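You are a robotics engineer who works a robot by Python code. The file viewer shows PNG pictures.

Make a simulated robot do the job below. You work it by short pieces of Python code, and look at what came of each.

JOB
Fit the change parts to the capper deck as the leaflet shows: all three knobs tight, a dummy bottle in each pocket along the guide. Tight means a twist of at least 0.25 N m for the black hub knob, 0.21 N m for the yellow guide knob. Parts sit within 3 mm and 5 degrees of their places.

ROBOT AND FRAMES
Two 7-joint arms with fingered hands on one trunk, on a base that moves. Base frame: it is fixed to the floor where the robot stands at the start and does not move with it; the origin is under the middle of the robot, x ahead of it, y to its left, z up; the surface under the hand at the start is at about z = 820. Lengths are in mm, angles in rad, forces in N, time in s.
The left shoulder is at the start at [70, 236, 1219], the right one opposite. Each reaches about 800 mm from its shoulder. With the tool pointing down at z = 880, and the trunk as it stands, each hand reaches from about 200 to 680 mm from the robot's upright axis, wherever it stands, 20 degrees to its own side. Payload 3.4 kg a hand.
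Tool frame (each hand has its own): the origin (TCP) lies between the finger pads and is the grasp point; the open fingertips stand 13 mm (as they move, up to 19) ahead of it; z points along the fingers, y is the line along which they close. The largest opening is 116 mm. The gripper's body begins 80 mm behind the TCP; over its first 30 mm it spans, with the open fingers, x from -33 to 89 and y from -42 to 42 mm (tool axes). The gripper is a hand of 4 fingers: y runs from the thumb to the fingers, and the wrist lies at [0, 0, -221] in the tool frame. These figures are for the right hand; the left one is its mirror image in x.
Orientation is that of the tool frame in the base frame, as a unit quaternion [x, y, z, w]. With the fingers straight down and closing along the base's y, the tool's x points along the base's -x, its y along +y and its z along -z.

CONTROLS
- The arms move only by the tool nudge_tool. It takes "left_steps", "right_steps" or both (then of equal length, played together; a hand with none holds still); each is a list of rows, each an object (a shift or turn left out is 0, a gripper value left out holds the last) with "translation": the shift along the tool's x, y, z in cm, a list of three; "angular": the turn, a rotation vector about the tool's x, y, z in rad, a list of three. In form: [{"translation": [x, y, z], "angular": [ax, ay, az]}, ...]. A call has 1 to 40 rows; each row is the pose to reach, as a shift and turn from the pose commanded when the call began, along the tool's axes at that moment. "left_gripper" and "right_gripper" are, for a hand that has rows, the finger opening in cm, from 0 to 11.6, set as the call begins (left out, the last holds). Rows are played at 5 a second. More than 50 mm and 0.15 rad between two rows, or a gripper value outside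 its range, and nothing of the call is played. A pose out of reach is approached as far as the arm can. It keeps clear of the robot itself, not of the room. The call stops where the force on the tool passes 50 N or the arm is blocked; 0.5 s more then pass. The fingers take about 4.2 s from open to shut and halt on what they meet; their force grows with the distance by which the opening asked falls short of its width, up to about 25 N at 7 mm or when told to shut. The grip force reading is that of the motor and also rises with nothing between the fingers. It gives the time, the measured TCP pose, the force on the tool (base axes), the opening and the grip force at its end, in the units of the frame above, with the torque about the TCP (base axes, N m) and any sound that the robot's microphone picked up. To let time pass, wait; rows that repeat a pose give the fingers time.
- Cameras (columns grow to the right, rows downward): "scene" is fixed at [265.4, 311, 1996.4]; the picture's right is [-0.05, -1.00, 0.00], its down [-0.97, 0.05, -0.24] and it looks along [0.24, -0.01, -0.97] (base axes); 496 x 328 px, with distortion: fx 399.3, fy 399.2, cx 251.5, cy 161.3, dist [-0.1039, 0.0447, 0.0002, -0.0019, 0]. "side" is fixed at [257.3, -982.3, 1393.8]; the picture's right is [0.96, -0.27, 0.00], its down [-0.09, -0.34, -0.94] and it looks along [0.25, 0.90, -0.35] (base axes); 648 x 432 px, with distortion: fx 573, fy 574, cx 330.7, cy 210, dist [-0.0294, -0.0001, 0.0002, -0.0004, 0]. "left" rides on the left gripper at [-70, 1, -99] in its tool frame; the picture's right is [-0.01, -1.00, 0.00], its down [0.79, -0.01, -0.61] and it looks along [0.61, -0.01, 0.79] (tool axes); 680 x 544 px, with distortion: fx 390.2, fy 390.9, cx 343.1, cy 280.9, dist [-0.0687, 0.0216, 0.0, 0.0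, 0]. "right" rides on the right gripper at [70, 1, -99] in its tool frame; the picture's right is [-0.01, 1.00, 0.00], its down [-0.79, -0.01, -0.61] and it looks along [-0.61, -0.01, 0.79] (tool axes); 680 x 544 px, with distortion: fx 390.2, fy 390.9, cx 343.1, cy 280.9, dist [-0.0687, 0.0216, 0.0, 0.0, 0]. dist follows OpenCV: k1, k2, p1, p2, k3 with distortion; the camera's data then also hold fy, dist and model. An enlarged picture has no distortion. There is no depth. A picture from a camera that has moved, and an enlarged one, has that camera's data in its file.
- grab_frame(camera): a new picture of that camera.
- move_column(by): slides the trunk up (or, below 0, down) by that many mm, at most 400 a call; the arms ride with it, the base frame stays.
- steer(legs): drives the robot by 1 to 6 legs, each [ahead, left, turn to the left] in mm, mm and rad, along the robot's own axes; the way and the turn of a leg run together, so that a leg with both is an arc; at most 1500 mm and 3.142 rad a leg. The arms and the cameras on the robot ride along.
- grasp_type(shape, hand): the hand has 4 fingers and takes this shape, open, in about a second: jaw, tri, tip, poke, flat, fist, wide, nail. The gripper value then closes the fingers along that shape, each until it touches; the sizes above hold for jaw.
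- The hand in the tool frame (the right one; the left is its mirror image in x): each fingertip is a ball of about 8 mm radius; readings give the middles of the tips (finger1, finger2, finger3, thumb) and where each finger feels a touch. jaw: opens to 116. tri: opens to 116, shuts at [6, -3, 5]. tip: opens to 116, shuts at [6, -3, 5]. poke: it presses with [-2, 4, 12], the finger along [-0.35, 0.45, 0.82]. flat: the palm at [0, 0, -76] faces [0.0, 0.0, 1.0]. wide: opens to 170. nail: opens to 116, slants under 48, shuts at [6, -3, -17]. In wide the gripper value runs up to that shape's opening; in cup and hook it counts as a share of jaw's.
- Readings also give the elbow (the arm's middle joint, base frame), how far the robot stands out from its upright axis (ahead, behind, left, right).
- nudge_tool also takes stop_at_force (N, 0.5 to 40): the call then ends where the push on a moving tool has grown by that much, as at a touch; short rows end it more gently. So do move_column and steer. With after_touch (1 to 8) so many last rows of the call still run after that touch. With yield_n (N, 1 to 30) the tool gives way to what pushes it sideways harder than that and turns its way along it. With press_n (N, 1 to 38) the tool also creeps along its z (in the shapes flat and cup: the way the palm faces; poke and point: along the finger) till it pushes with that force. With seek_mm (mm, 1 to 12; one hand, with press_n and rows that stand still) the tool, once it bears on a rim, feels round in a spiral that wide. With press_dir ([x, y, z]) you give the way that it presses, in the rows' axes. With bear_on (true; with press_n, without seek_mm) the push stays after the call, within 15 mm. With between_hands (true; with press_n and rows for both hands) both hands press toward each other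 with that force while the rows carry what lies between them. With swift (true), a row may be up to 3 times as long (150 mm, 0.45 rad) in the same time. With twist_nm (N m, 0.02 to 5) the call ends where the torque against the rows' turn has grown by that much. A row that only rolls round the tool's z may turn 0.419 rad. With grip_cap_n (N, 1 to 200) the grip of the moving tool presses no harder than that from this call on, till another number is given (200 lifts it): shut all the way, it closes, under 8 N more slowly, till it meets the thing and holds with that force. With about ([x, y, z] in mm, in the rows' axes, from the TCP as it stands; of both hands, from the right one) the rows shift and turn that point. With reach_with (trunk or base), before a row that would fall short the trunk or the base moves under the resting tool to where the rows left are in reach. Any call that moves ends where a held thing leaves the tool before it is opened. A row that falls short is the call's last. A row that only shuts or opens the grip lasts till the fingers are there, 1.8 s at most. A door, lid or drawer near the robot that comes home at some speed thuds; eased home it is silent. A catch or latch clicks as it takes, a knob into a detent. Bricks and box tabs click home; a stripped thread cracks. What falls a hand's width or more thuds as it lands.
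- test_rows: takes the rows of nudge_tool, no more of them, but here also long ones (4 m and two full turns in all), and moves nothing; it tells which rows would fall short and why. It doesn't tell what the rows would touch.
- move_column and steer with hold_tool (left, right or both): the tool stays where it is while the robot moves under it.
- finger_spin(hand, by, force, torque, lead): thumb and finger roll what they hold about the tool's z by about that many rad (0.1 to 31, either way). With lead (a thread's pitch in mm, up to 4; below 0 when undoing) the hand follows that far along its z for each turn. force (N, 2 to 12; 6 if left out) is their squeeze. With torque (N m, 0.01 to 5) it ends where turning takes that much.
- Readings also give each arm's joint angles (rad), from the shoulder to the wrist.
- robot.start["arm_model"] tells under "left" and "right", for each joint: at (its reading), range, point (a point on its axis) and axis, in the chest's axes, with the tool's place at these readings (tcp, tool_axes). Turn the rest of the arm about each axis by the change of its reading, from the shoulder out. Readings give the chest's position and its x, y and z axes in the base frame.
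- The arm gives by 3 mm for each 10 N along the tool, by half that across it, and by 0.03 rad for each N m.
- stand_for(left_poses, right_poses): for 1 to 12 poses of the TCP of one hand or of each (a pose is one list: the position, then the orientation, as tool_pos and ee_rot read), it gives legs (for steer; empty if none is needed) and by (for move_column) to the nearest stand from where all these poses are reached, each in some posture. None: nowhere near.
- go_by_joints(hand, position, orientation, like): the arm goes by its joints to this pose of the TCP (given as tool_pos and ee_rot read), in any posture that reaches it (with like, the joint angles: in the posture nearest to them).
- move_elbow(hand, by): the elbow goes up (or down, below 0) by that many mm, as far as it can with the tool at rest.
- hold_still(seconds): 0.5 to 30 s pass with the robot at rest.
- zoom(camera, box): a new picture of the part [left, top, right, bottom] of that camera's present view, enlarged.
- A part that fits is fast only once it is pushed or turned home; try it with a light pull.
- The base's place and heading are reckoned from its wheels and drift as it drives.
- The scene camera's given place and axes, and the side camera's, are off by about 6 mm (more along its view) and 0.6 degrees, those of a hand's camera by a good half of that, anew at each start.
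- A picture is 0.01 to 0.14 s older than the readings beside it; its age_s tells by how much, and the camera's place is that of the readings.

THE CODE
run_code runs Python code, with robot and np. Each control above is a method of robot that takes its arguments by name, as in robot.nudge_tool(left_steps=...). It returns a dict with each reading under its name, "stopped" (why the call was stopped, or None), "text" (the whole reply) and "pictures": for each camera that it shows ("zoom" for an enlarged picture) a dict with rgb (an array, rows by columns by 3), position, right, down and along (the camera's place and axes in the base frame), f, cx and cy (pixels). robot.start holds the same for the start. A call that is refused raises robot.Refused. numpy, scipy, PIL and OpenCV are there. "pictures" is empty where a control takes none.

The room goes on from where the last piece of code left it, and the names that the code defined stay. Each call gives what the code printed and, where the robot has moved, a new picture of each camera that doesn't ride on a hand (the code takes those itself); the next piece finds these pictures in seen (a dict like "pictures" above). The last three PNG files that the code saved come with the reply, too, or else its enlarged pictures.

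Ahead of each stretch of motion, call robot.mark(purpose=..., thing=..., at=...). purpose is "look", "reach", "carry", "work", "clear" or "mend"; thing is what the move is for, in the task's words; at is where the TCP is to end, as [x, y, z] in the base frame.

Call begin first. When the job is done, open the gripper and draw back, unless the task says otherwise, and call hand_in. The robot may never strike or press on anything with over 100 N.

Request:
begin()

```text
The code runs in /workdir/runs/start0.
time: 0.0
left_tool_pos: [385.4, 278.9, 1132.6]
left_ee_rot: [0.0, 1.0, 0.0, 0.0]
left_ft_force: [0.6, 0.1, 0.2]
left_wrist_torque: [0.01, 0.01, 0.01]
left_opening: 115.9
left_gripper_force: 0.0
left_shape: jaw
left_fingertips: [[-18.6, 65.8, 5.1], [19.3, 65.6, 5.9], [19.2, -66.2, 5.4], [-18.7, -66.2, 5.7]]
left_joint angles: [-0.227, 2.182, 0.478, 2.08, -0.96, 1.442, -0.881]
left_elbow: [133.9, 453.0, 1378.2]
right_tool_pos: [405.6, -71.1, 1105.0]
right_ee_rot: [0.0, 1.0, 0.001, -0.002]
right_ft_force: [0.3, -0.5, 0.2]
right_wrist_torque: [-0.01, -0.03, -0.02]
right_opening: 115.9
right_gripper_force: 0.2
right_shape: jaw
right_fingertips: [[18.9, 66.0, 5.3], [-19.6, 65.7, 5.5], [-19.1, -65.7, 4.5], [19.3, -65.6, 5.3]]
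right_joint angles: [1.436, 0.471, -1.084, 1.888, 1.585, -2.011, -0.18]
right_elbow: [325.6, -336.6, 1199.2]
trunk travel left (down, up): [-725.0, 215.0]
robot x, y, heading: [3.3, 0.0, -0.006]
stands out: [480.0, 263.0, 531.0, 405.0]
chest position: [3.9, 0.9, 1218.5]
chest axes: [[1.0, 0.0, -0.0024], [0.0, 1.0, -0.0007], [0.0024, 0.0007, 1.0]]
at 0 s; pictures: scene, side
```

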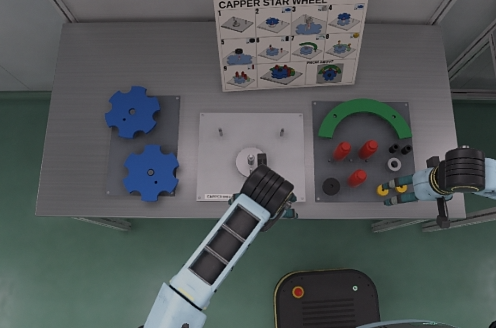

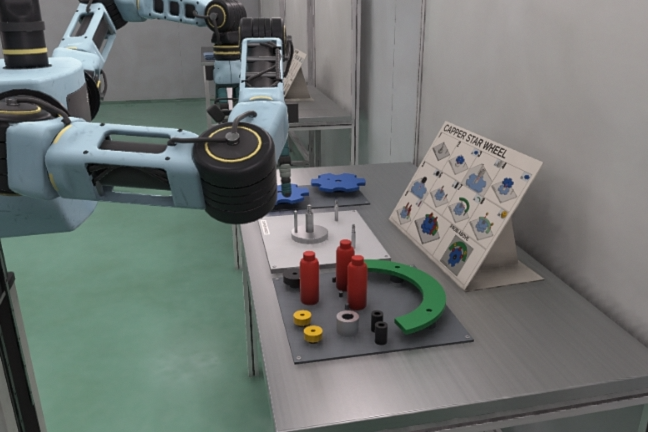

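```python
from PIL import Image
import cv2
def save(p,name):
    Image.fromarray(np.asarray(p['rgb']).astype(np.uint8)).save(name)
r=robot.zoom(camera='scene',box=[205,0,375,100]); print(r['text']); save(r['pictures']['zoom'],'a.png'); print({k:(v if k!='rgb' else v.shape) for k,v in r['pictures']['zoom'].items()})
r=robot.zoom(camera='side',box=[380,110,560,300]); save(r['pictures']['zoom'],'b.png')
print(robot.start.keys()); print(robot.start['arm_model'])
```

```text
2.85 times; it has an f, cx and cy of its own
{'position': array([ 265.4,  311. , 1996.4]), 'right': array([-0.0523, -0.9986,  0.    ]), 'down': array([-0.9683,  0.0507, -0.2447]), 'along': array([ 0.2443, -0.0128, -0.9696]), 'f': 1136.8, 'cx': 134.2, 'cy': 485.6, 'age_s': 0.096, 'rgb': (324, 496, 3)}
dict_keys(['stopped', 'text', 'time', 'left_tool_pos', 'left_ee_rot', 'left_ft_force', 'left_wrist_torque', 'left_opening', 'left_gripper_force', 'left_shape', 'left_fingertips', 'left_joint angles', 'left_elbow', 'right_tool_pos', 'right_ee_rot', 'right_ft_force', 'right_wrist_torque', 'right_opening', 'right_gripper_force', 'right_shape', 'right_fingertips', 'right_joint angles', 'right_elbow', 'trunk travel left (down, up)', 'robot x, y, heading', 'stands out', 'chest position', 'chest axes', 'pictures', 'arm_model'])
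{'left': {'at': [-0.22689, 2.18219, 0.47822, 2.08078, -0.96028, 1.44217, -0.88104], 'range': [[-1.15192, 2.96706], [-0.40143, 2.56563], [-2.56563, 2.56563], [0.03491, 2.51327], [-2.86234, 2.86234], [-2.00713, 2.00713], [-3.00197, 3.00197]], 'point': [[67.1, 168.3, 0.4], [67.1, 235.2, 0.4], [77.5, 302.3, 46.4], [129.2, 451.5, 158.5], [220.1, 407.0, 162.7], [378.3, 277.0, 136.8], [378.5, 277.0, 81.8]], 'axis': [[0.0, -1.0, -0.0007], [0.9749, 0.0002, -0.2227], [-0.1278, -0.8185, -0.5601], [0.2867, 0.5102, -0.8109], [-0.7663, 0.6302, 0.1256], [0.6355, 0.7721, 0.0035], [-0.0044, -0.001, 1.0]], 'slides': [False, False, False, False, False, False, False], 'tcp': [379.2, 277.2, -84.7], 'tool_axes': [[-1.0, -0.0011, -0.0044], [-0.0011, 1.0, 0.001], [0.0044, 0.001, -1.0]]}, 'right': {'at': [1.43571, 0.47141, -1.08402, 1.88862, 1.58458, -2.01097, -0.18047], 'range': [[-1.15192, 2.96706], [-0.40143, 2.56563], [-2.56563, 2.56563], [0.03491, 2.51327], [-2.86234, 2.86234], [-2.00713, 2.00713], [-3.00197, 3.00197]], 'point': [[67.1, -170.1, 0.1], [67.1, -237.0, 0.1], [139.5, -274.3, -9.6], [321.8, -338.6, -20.5], [365.5, -257.5, 21.5], [398.7, -73.9, 109.8], [399.0, -73.9, 54.8]], 'axis': [[0.0, -1.0, -0.0007], [-0.1323, 0.0007, -0.9912], [0.8831, -0.4541, -0.1182], [-0.0937, -0.4174, 0.9039], [0.1608, 0.8896, 0.4275], [0.9837, -0.1796, 0.0037], [0.0039, 0.0009, -1.0]], 'slides': [False, False, False, False, False, False, False], 'tcp': [399.6, -73.8, -111.7], 'tool_axes': [[-1.0, 0.0002, -0.0039], [0.0002, 1.0, 0.0009], [0.0039, 0.0009, -1.0]]}}
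at 0 s; pictures: a.png, b.png
```

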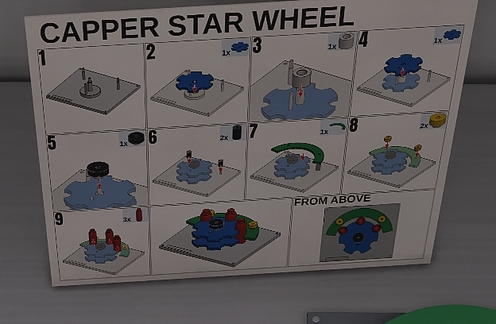

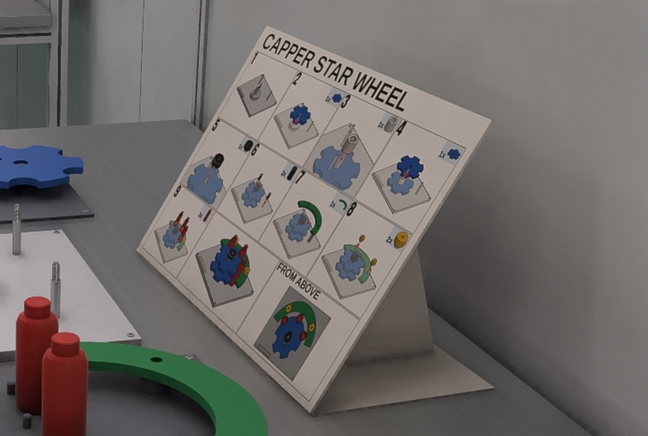

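```python
def Z(cam,box,name=None,scale=1):
    r=robot.zoom(camera=cam,box=list(box)); p=r['pictures']['zoom']
    if name:
        im=Image.fromarray(p['rgb'].astype(np.uint8))
        if scale!=1: im=im.resize((int(im.width*scale),int(im.height*scale)),Image.LANCZOS)
        im.save(name)
    return p
ims=[]
for b in [[212,4,292,57],[284,0,364,53],[214,40,294,93],[284,38,364,91]]:
    ims.append(Z('scene',b)['rgb'])
def mosaic(ims,name,ncol=2,scale=1):
    rows=[np.hstack(ims[i:i+ncol]) for i in range(0,len(ims),ncol)]
    im=Image.fromarray(np.vstack(rows).astype(np.uint8))
    if scale!=1: im=im.resize((int(im.width*scale),int(im.height*scale)),Image.LANCZOS)
    im.save(name)
mosaic(ims,'a.png',2,1.7)
```

```text
at 0 s; pictures: a.png
```

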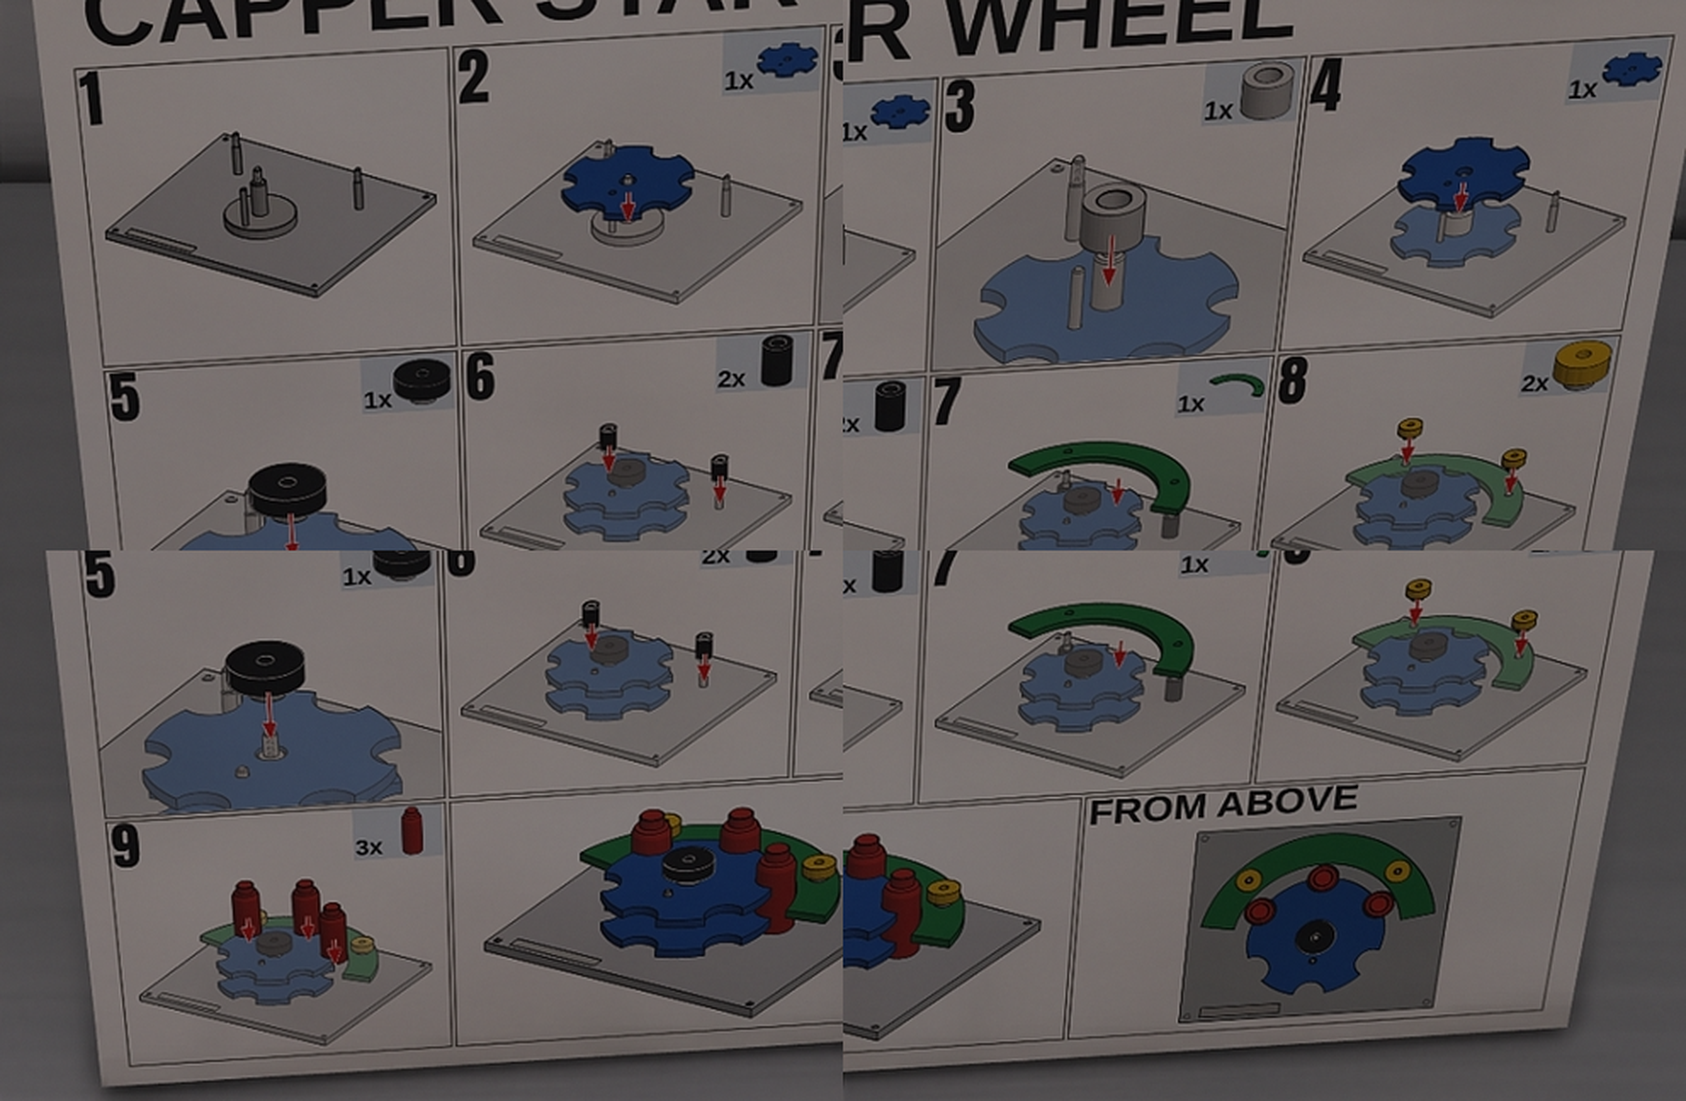

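```python
P={}
P['sL']=Z('scene',[60,80,240,205])
P['sD']=Z('scene',[170,100,330,210])
P['sR']=Z('scene',[290,92,450,208])
P['dL']=Z('side',[250,150,400,250])
P['dD']=Z('side',[260,190,400,280])
P['dR']=Z('side',[265,225,480,370])
mosaic([P['sL']['rgb'],P['sD']['rgb'],P['sR']['rgb'],P['sR']['rgb']*0],'a.png',2,1.7)
mosaic([P['dL']['rgb'],P['dD']['rgb'],P['dR']['rgb'],P['dR']['rgb']*0],'b.png',2,1.4)
P['l0']=robot.grab_frame(camera='left')['pictures']['left']
P['r0']=robot.grab_frame(camera='right')['pictures']['right']
mosaic([P['l0']['rgb'],P['r0']['rgb']],'c.png',2,1.3)
print({k:(v if k!='rgb' else v.shape) for k,v in P['l0'].items()})
```

```text
{'position': array([ 454. ,  279.3, 1229.4]), 'right': array([ 0.0103, -0.9999,  0.0013]), 'down': array([-0.7947, -0.0074,  0.6069]), 'along': array([-0.6069, -0.0072, -0.7947]), 'f': 390.2, 'cx': 343.1, 'cy': 280.9, 'fy': 390.9, 'dist': array([-0.0687,  0.0216,  0.    ,  0.    ,  0.    ]), 'model': 'radial', 'age_s': 0.044, 'rgb': (544, 680, 3)}
at 0 s; pictures: a.png, b.png, c.png
```

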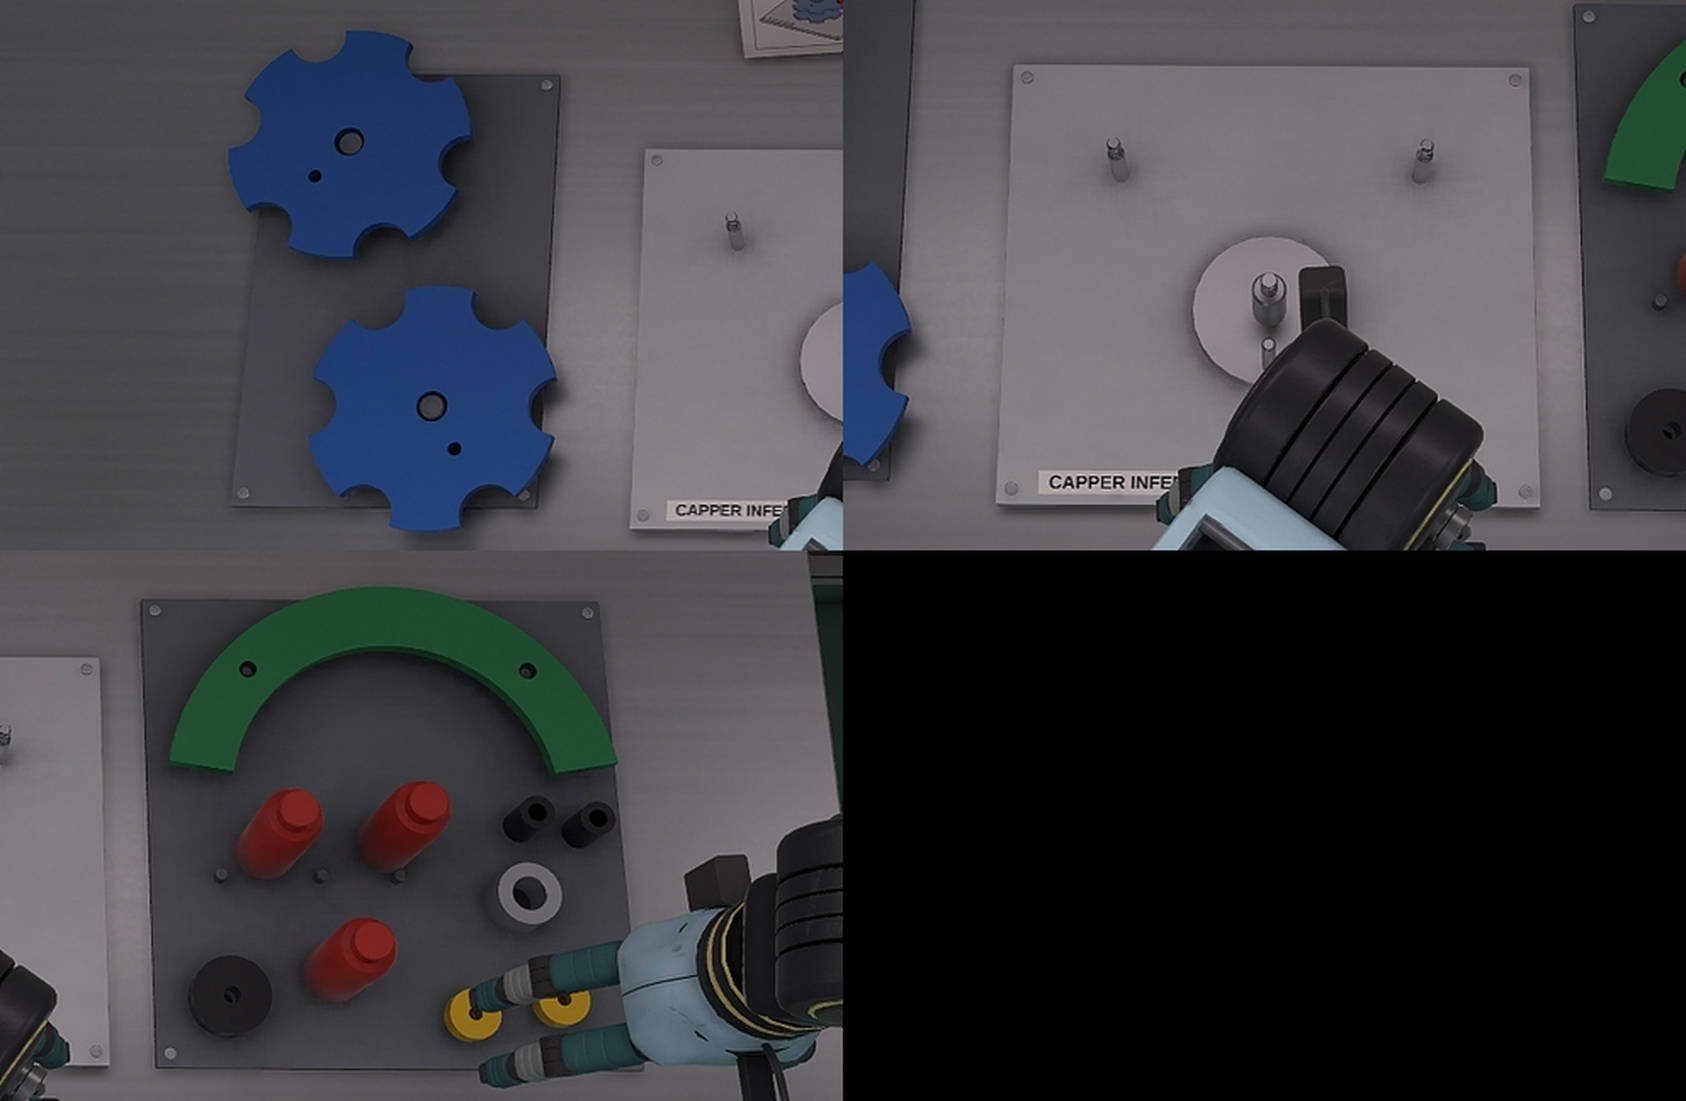

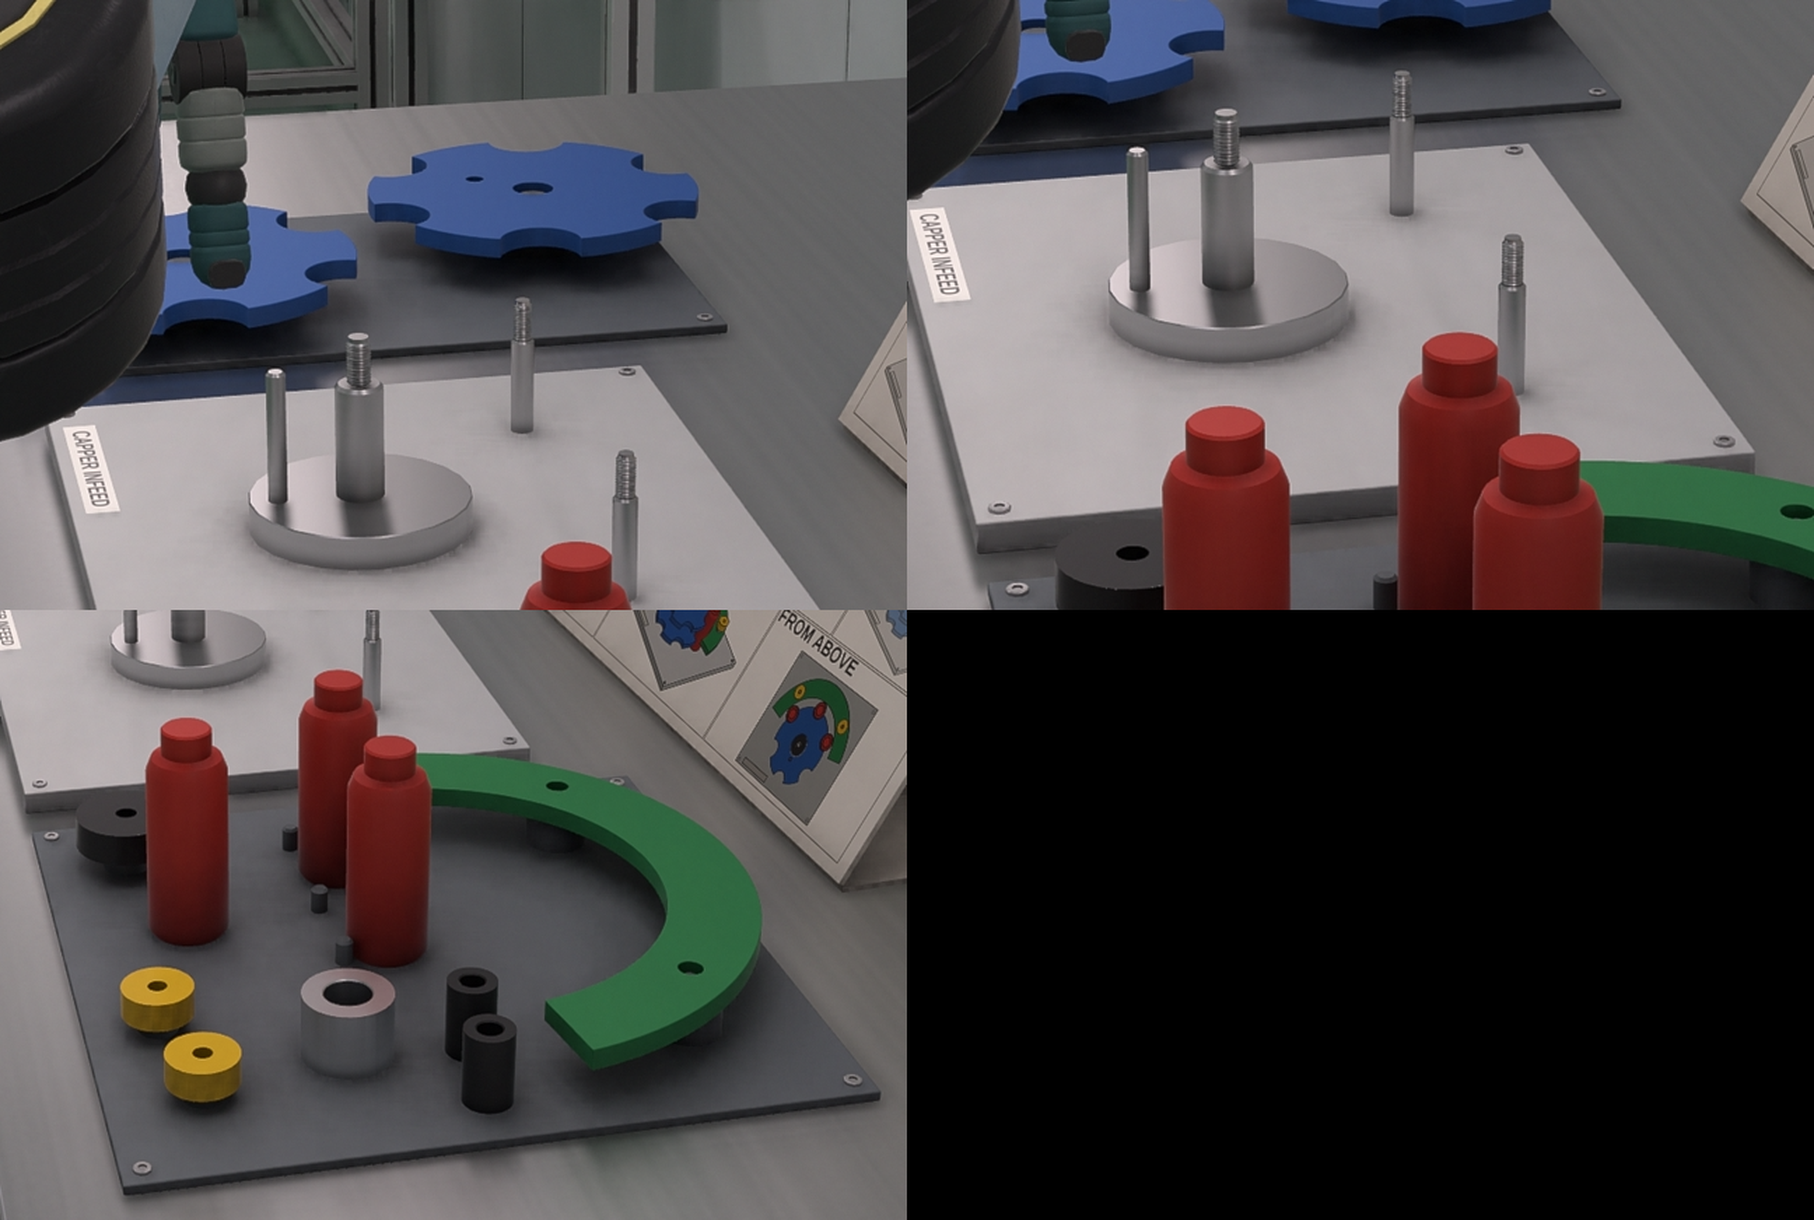

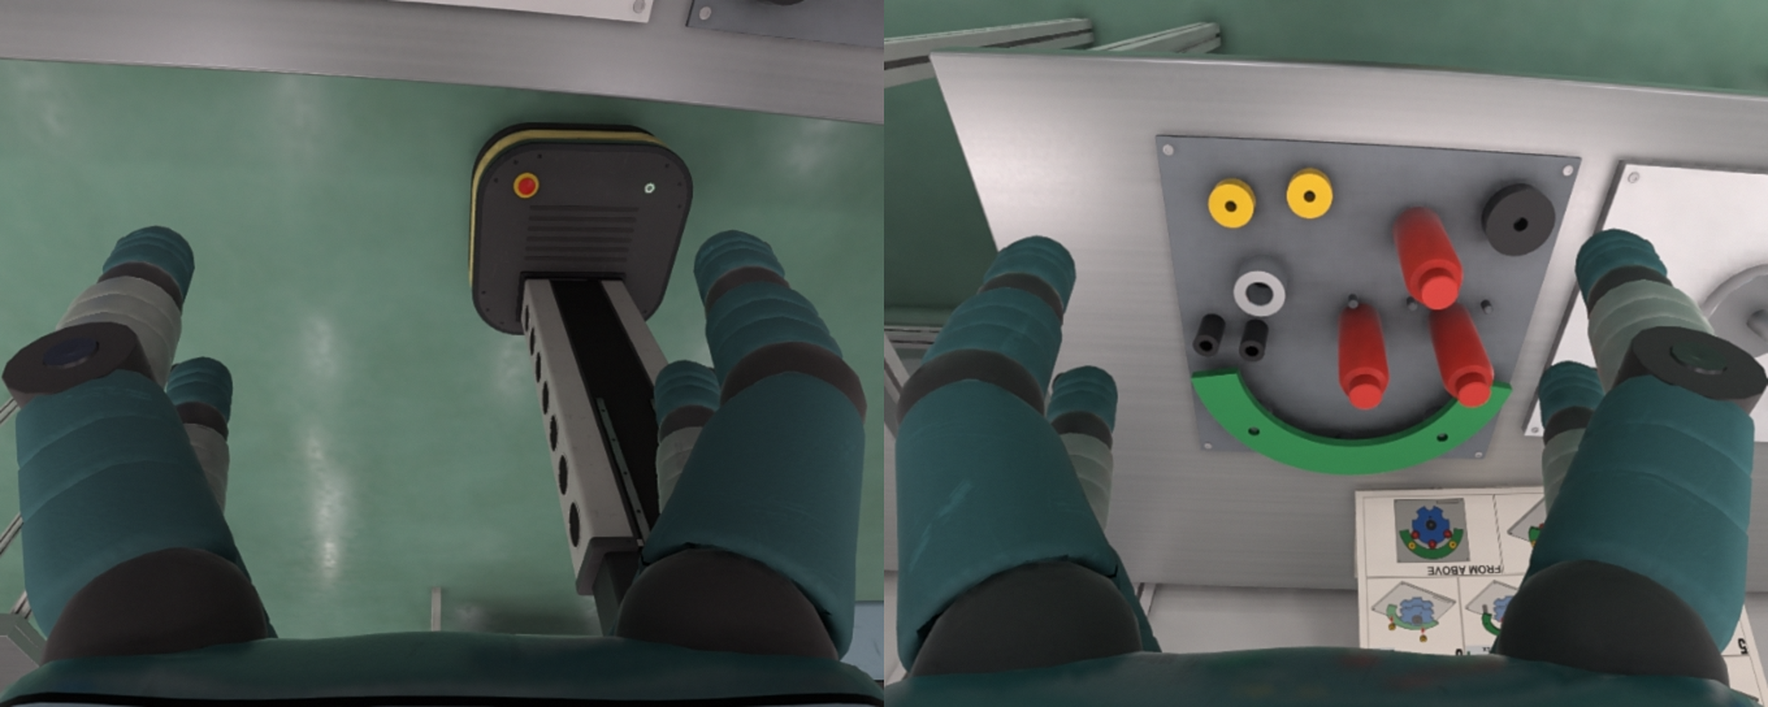

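```python
from scipy.spatial.transform import Rotation as Rot
from scipy.optimize import least_squares
np.set_printoptions(precision=2,suppress=True,linewidth=160)
def camR(p):
    M=np.array([p['right'],p['down'],p['along']],float).T
    U,_,Vt=np.linalg.svd(M); return U@Vt
def Kd(p):
    K=np.array([[p['f'],0,p['cx']],[0,p.get('fy',p['f']),p['cy']],[0,0,1.]]); d=np.array(p.get('dist',np.zeros(5)),float); return K,d
def ray(p,u,v):
    K,d=Kd(p); x=cv2.undistortPoints(np.array([[[u,v]]],float),K,d)[0,0]
    r=camR(p)@np.array([x[0],x[1],1]); return np.array(p['position'],float), r/np.linalg.norm(r)
def proj(p,X):
    K,d=Kd(p); X=np.atleast_2d(np.array(X,float)); c=(X-p['position'])@camR(p)
    x=c[:,0]/c[:,2]; y=c[:,1]/c[:,2]; r2=x*x+y*y; f=1+d[0]*r2+d[1]*r2*r2+d[4]*r2**3
    xd=x*f+2*d[2]*x*y+d[3]*(r2+2*x*x); yd=y*f+d[2]*(r2+2*y*y)+2*d[3]*x*y
    return np.c_[K[0,0]*xd+K[0,2],K[1,1]*yd+K[1,2]]
def atz(p,u,v,z):
    o,r=ray(p,u,v); return o+r*(z-o[2])/r[2]
def tri(obs):
    A=np.zeros((3,3)); b=np.zeros(3); rs=[ray(*o) for o in obs]
    for o,r in rs:
        M=np.eye(3)-np.outer(r,r); A+=M; b+=M@o
    X=np.linalg.solve(A,b); return X,np.array([np.linalg.norm(np.cross(X-o,r)) for o,r in rs])
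def m(key,x,y):
    s,ox,oy={'sL':(1.7,0,0),'sD':(1.7,496,0),'sR':(1.7,0,324),'dL':(1.4,0,0),'dD':(1.4,648,0),'dR':(1.4,0,P['dL']['rgb'].shape[0]),'l0':(1.3,0,0),'r0':(1.3,680,0)}[key]
    return (P[key],(x+.5)/s-.5-ox,(y+.5)/s-.5-oy)
F={
'whA':[m('sL',349,142),m('dL',533,188)],
'whApin':[m('sL',315,176),m('dL',474,179)],
'LtrayFR':[m('sL',546,85),m('dL',705,317)],
'deckFL':[m('sD',1027,77),m('dD',1514,149)],
'deckFR':[m('sD',1515,80),m('dD',1724,441),m('r0',1534,430)],
'deckNR':[m('sD',1525,491),m('dD',999,508),m('r0',1633,177),m('l0',639,6)],
'postL':[m('sD',1114,143),m('dD',1402,74)],
'postR':[m('sD',1427,144),m('dD',1513,238)],
'hub':[m('sD',1269,281),m('dD',1226,113)],
'pin':[m('sD',1269,344),m('dD',1137,150)],
'RtFL':[m('sR',155,610),m('dR',616,781),m('r0',1479,454)],
'RtFR':[m('sR',588,613),m('dR',853,1079),m('r0',1208,446)],
'RtNL':[m('sR',170,1053),m('dR',52,835),m('r0',1567,171),m('l0',705,13)],
'RtNR':[m('dR',142,1167),m('r0',1168,150)],
'gL':[m('sR',248,668),m('dR',557,786),m('r0',1442,437)],
'gR':[m('sR',528,670),m('dR',690,967),m('r0',1254,431)],
'b1':[m('sR',298,808),m('dR',338,680),m('r0',1474,394)],
'b2':[m('sR',427,801),m('dR',390,747),m('r0',1365,396)],
'b3':[m('sR',373,939),m('dR',186,728),m('r0',1439,292)],
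'sl1':[m('sR',537,812),m('dR',472,981),m('r0',1252,350)],
'sl2':[m('sR',598,818),m('dR',490,1028),m('r0',1206,345)],
'sp':[m('sR',529,893),m('dR',348,992),m('r0',1259,294)],
'kB':[m('sR',232,994),m('dR',126,813),m('r0',1521,224)],
'y1':[m('sR',476,1013),m('dR',157,986),m('r0',1309,196)],
'y2':[m('sR',565,1000),m('dR',203,1053),m('r0',1231,206)],
}
for k,v in F.items(): print(k,*tri(v))
print(P['dL']['rgb'].shape)
```

```text
whA [730.63 653.36 858.81] [1.66 1.66]
whApin [705.91 676.63 858.9 ] [1.22 1.22]
LtrayFR [779.31 519.61 829.57] [1.54 1.54]
deckFL [714.07 439.43 837.  ] [1.43 1.43]
deckFR [697.   135.29 837.33] [3.21 0.87 3.18]
deckNR [443.45 151.98 834.66] [4.51 3.65 4.02 4.57]
postL [647.71 383.08 896.28] [1.49 1.49]
postR [637.4  200.8  896.19] [1.32 1.32]
hub [554.1  297.41 918.37] [1.67 1.67]
pin [520.33 299.22 906.34] [1.37 1.37]
RtFL [738.5   85.46 831.53] [1.73 0.33 1.48]
RtFR [ 722.12 -205.2   831.93] [2.53 1.23 2.43]
RtNL [440.97 104.02 828.78] [4.9  3.49 4.28 4.64]
RtNR [ 423.89 -187.41  831.73] [3.11 3.11]
gL [683.2   33.67 860.12] [1.86 0.3  1.67]
gR [ 672.48 -147.47  860.77] [1.77 0.89 1.7 ]
b1 [566.5   29.83 932.9 ] [2.75 0.56 2.66]
b2 [567.03 -47.85 933.18] [2.77 0.56 2.31]
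b3 [483.91  -5.2  933.58] [2.74 0.44 3.02]
sl1 [ 575.6  -138.67  864.12] [2.24 0.83 2.17]
sl2 [ 569.78 -176.4   864.51] [2.54 0.95 2.49]
sp [ 524.1  -127.94  860.89] [2.86 0.8  3.11]
kB [469.62  65.31 858.1 ] [3.24 0.76 3.86]
y1 [450.77 -87.18 851.89] [3.03 1.01 3.93]
y2 [ 456.94 -143.64  851.73] [3.72 0.89 4.23]
(436, 648, 3)
at 0 s; pictures: none, as the robot has not moved
```

```python
a=Z('side',[130,170,400,430],'a.png',1.5)
P['wA']=Z('scene',[88,82,178,141]); P['wB']=Z('scene',[104,141,200,204])
mosaic([P['wA']['rgb'],P['wB']['rgb']],'b.png',2,1.8)
S=robot.start['pictures']['scene']
for uv in [(36,215),(250,218),(440,218)]: print('edge',atz(S,*uv,822))
print('estop',tri([(S,298,292),m('l0',526,185)]), tri([(S,355,288),m('l0',649,188)]))
X=tri([(S,298,292),m('l0',526,185)])[0]
print('front',atz(S,325,269,X[2]))
Z('scene',[0,170,496,328],'c.png',2)
```

```text
edge [428.68 951.75 822.  ]
edge [390.18 308.82 822.  ]
edge [ 356.4  -261.06  822.  ]
estop (array([122.97, 112.51, 184.95]), array([2., 2.])) (array([ 126.21, -137.38,  200.71]), array([3.18, 3.18]))
front [213.59 -12.56 184.95]
at 0 s; pictures: a.png, b.png, c.png
```

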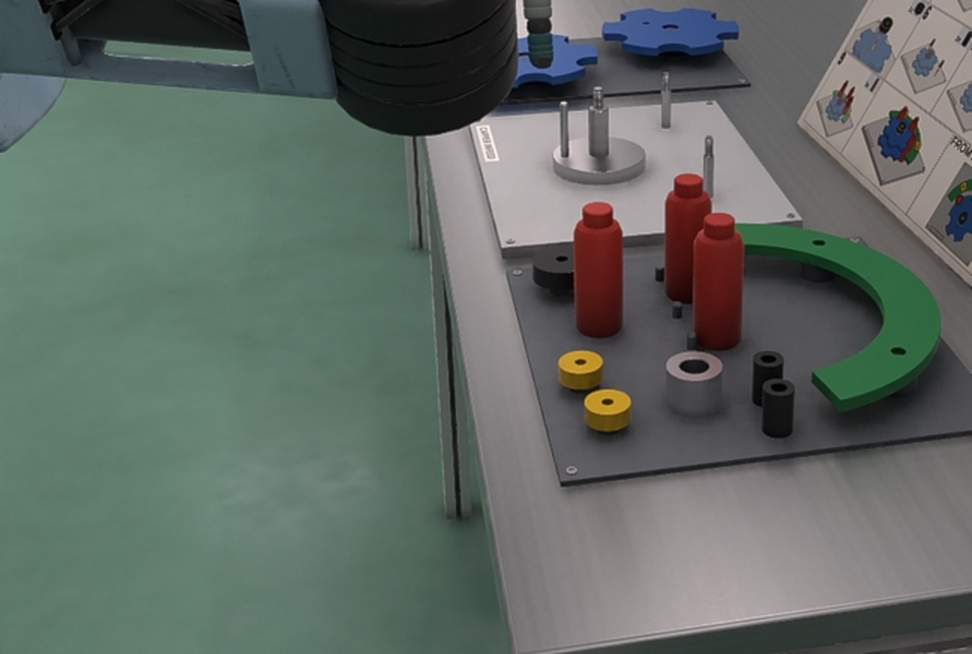

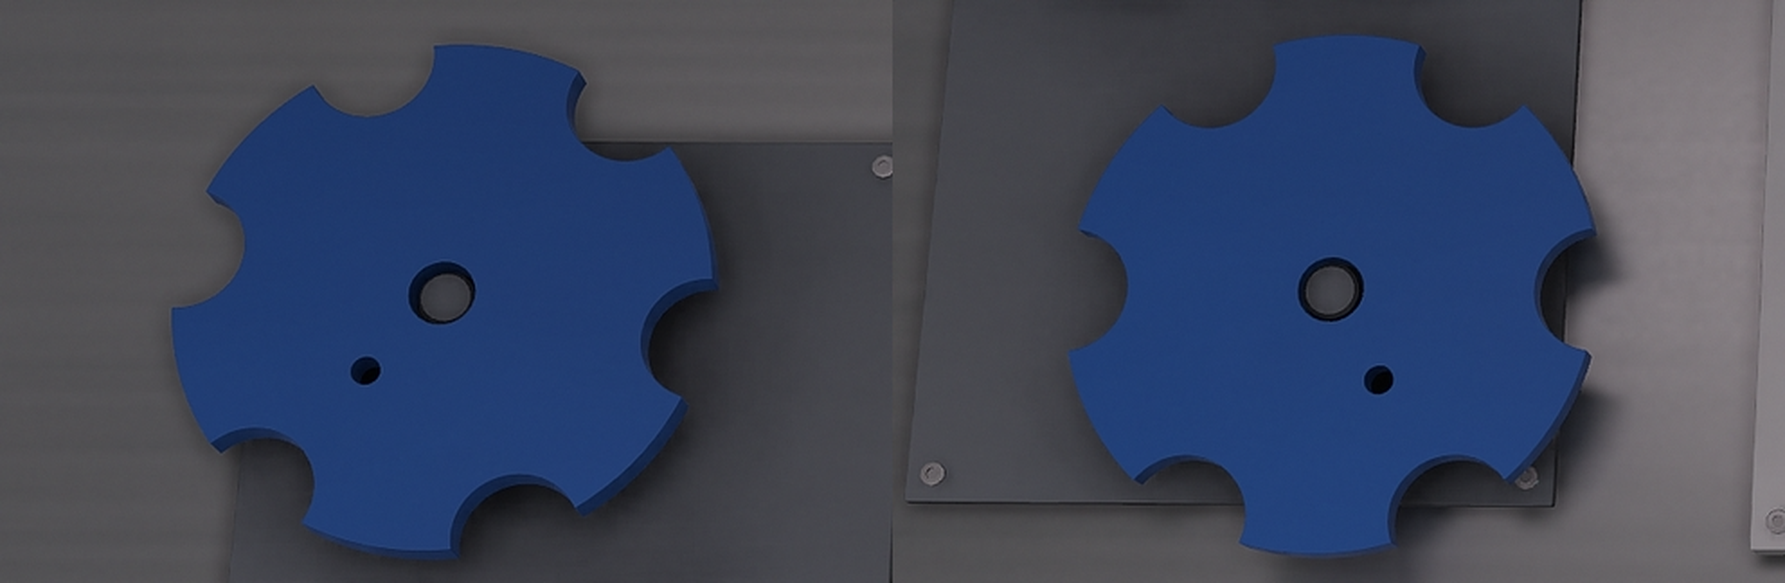

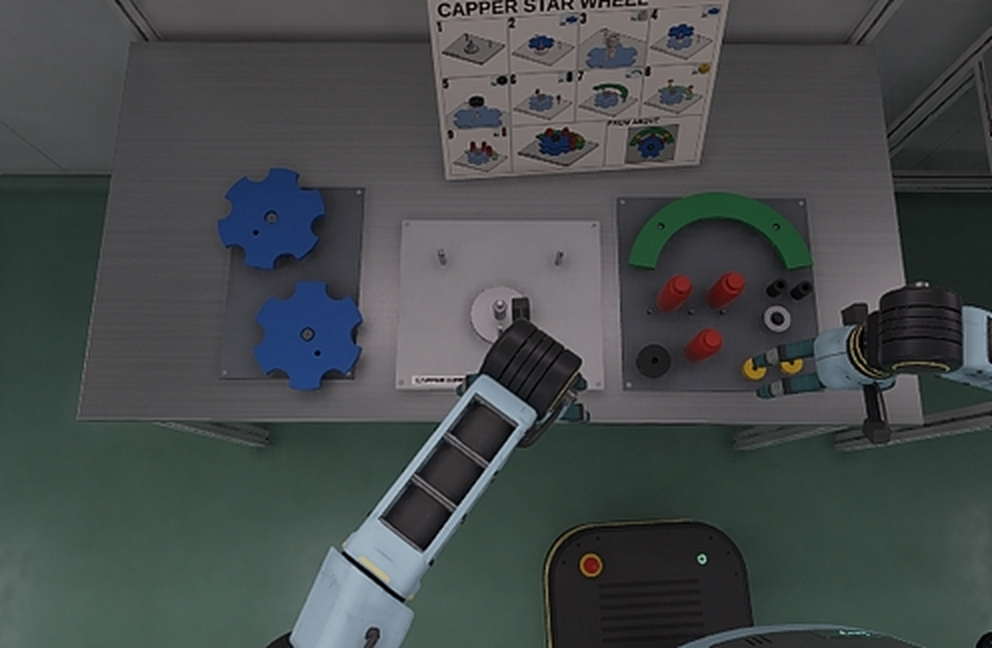

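```python
def mm(key,x,y,s,ox=0,oy=0): return (P[key],(x+.5)/s-.5-ox,(y+.5)/s-.5-oy)
cA=[(434,45),(580,70),(668,147),(713,278),(682,397),(577,508),(450,550),(302,521),(211,443),(172,307),(206,190),(314,85)]
cB=[(1274,44),(1419,44),(1523,105),(1593,229),(1587,350),(1505,477),(1392,544),(1240,542),(1134,478),(1069,351),(1080,229),(1162,104)]
def fitcirc(p):
    A=np.c_[2*p[:,0],2*p[:,1],np.ones(len(p))]; s=np.linalg.lstsq(A,(p[:,:2]**2).sum(1),rcond=None)[0]; return s[:2],np.sqrt(s[2]+s[0]**2+s[1]**2)
for key,cs,ox,hc,pc,he,pe in [('wA',cA,0,(441.5,292.5),(365.5,370.5),[(408,293),(475,292)],[(350.5,371),(380.5,370)]),('wB',cB,496,(1331,289),(1378.5,379.5),[(1298,289),(1364,289)],[(1364,380),(1393.5,380)])]:
    p=np.array([atz(*mm(key,*c,1.8,ox),859) for c in cs]); c,r=fitcirc(p)
    h=atz(*mm(key,*hc,1.8,ox),859); q=atz(*mm(key,*pc,1.8,ox),859)
    print(key,c,r,h,q,np.linalg.norm(q-h),np.degrees(np.arctan2(*(q-h)[[1,0]])))
    print(np.degrees(np.arctan2(p[:,1]-c[1],p[:,0]-c[0]))); print(np.linalg.norm(p-np.roll(p,-1,0),axis=1))
    for e in (he,pe): print('dia',np.linalg.norm(atz(*mm(key,*e[0],1.8,ox),859)-atz(*mm(key,*e[1],1.8,ox),859)))
print('pocket bottoms',np.linalg.norm(atz(*mm('wB',1127,289,1.8,496),859)-atz(*mm('wB',1535,289,1.8,496),859)))
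def Rdown(yaw):
    return Rot.from_euler('z',yaw)*Rot.from_quat([0,1,0,0])
def pose(p,yaw): return list(map(float,p))+list(map(float,Rdown(yaw).as_quat()))
r=robot.stand_for(left_poses=[pose([730,653,840],0),pose([730,653,950],0),pose([545,585,840],0),pose([554,297,840],0)],right_poses=[pose([457,-144,850],0),pose([570,-176,850],0),pose([648,383,900],0),pose([554,297,900],0),pose([715,-60,860],0),pose([685,290,960],0)])
print(r['text'])
```

```text
wA [728.93 652.85] 84.94220411643028 [729.15 653.21 859.  ] [704.27 676.45 859.  ] 34.04661051815374 136.94970747179227
[   3.08  -29.75  -56.95  -89.58 -117.09 -149.54 -177.24  150.19  123.     90.14   62.83   30.19]
[48.17 39.85 47.57 40.42 47.55 40.82 47.58 39.79 48.02 40.18 47.74 39.83]
dia 21.10103972546685
dia 9.388090071676961
wB [534.38 592.93] 84.79927734451591 [534.45 593.17 859.  ] [504.15 577.81 859.  ] 33.969111890444196 -153.11679471776506
[  13.29  -18.92  -46.58  -79.53 -106.52 -139.09 -166.67  160.71  133.16  100.75   73.45   40.75]
[47.16 40.46 48.02 39.62 47.43 40.48 47.81 40.34 47.29 39.95 47.69 40.38]
dia 21.10218762124461
dia 9.373374123511596
pocket bottoms 130.4498871131561
legs: [[300.0, 300.0, 0.0]]
by: 0.0
at 0 s; pictures: scene, side
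```

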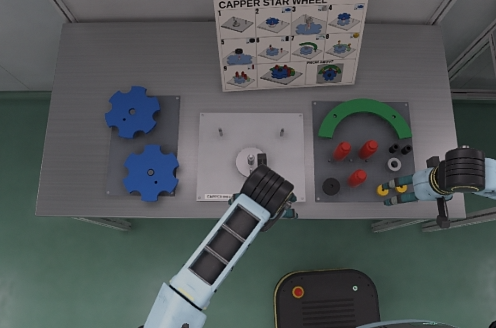

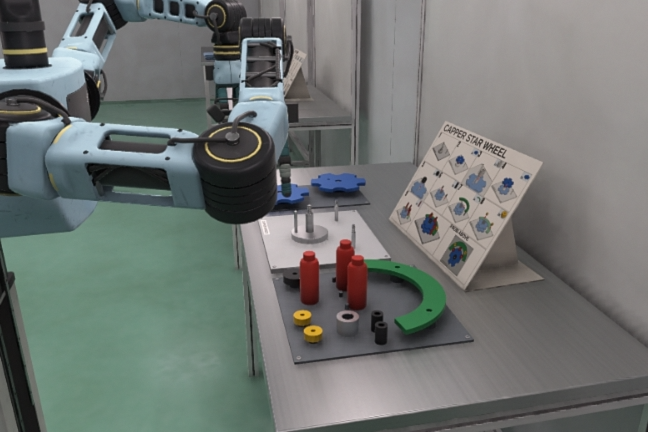

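```python
P['d1']=Z('side',[272,190,380,262],'a.png',2)
P['d2']=Z('side',[286,290,394,362],'b.png',2)
P['d3']=Z('side',[272,236,389,314],'c.png',2)
P['d4']=Z('side',[345,255,480,345])
P['d5']=Z('side',[280,155,388,227])
P['s1']=Z('scene',[210,120,293,175])
P['s2']=Z('scene',[305,135,410,205])
P['s3']=Z('scene',[305,92,420,168])
P['r0a']=Z('right',[200,90,400,250]);P['r0b']=Z('right',[390,100,590,260]);P['r0c']=Z('right',[200,220,400,380]);P['r0d']=Z('right',[340,220,540,380])
```

```text
at 0 s; pictures: a.png, b.png, c.png
```

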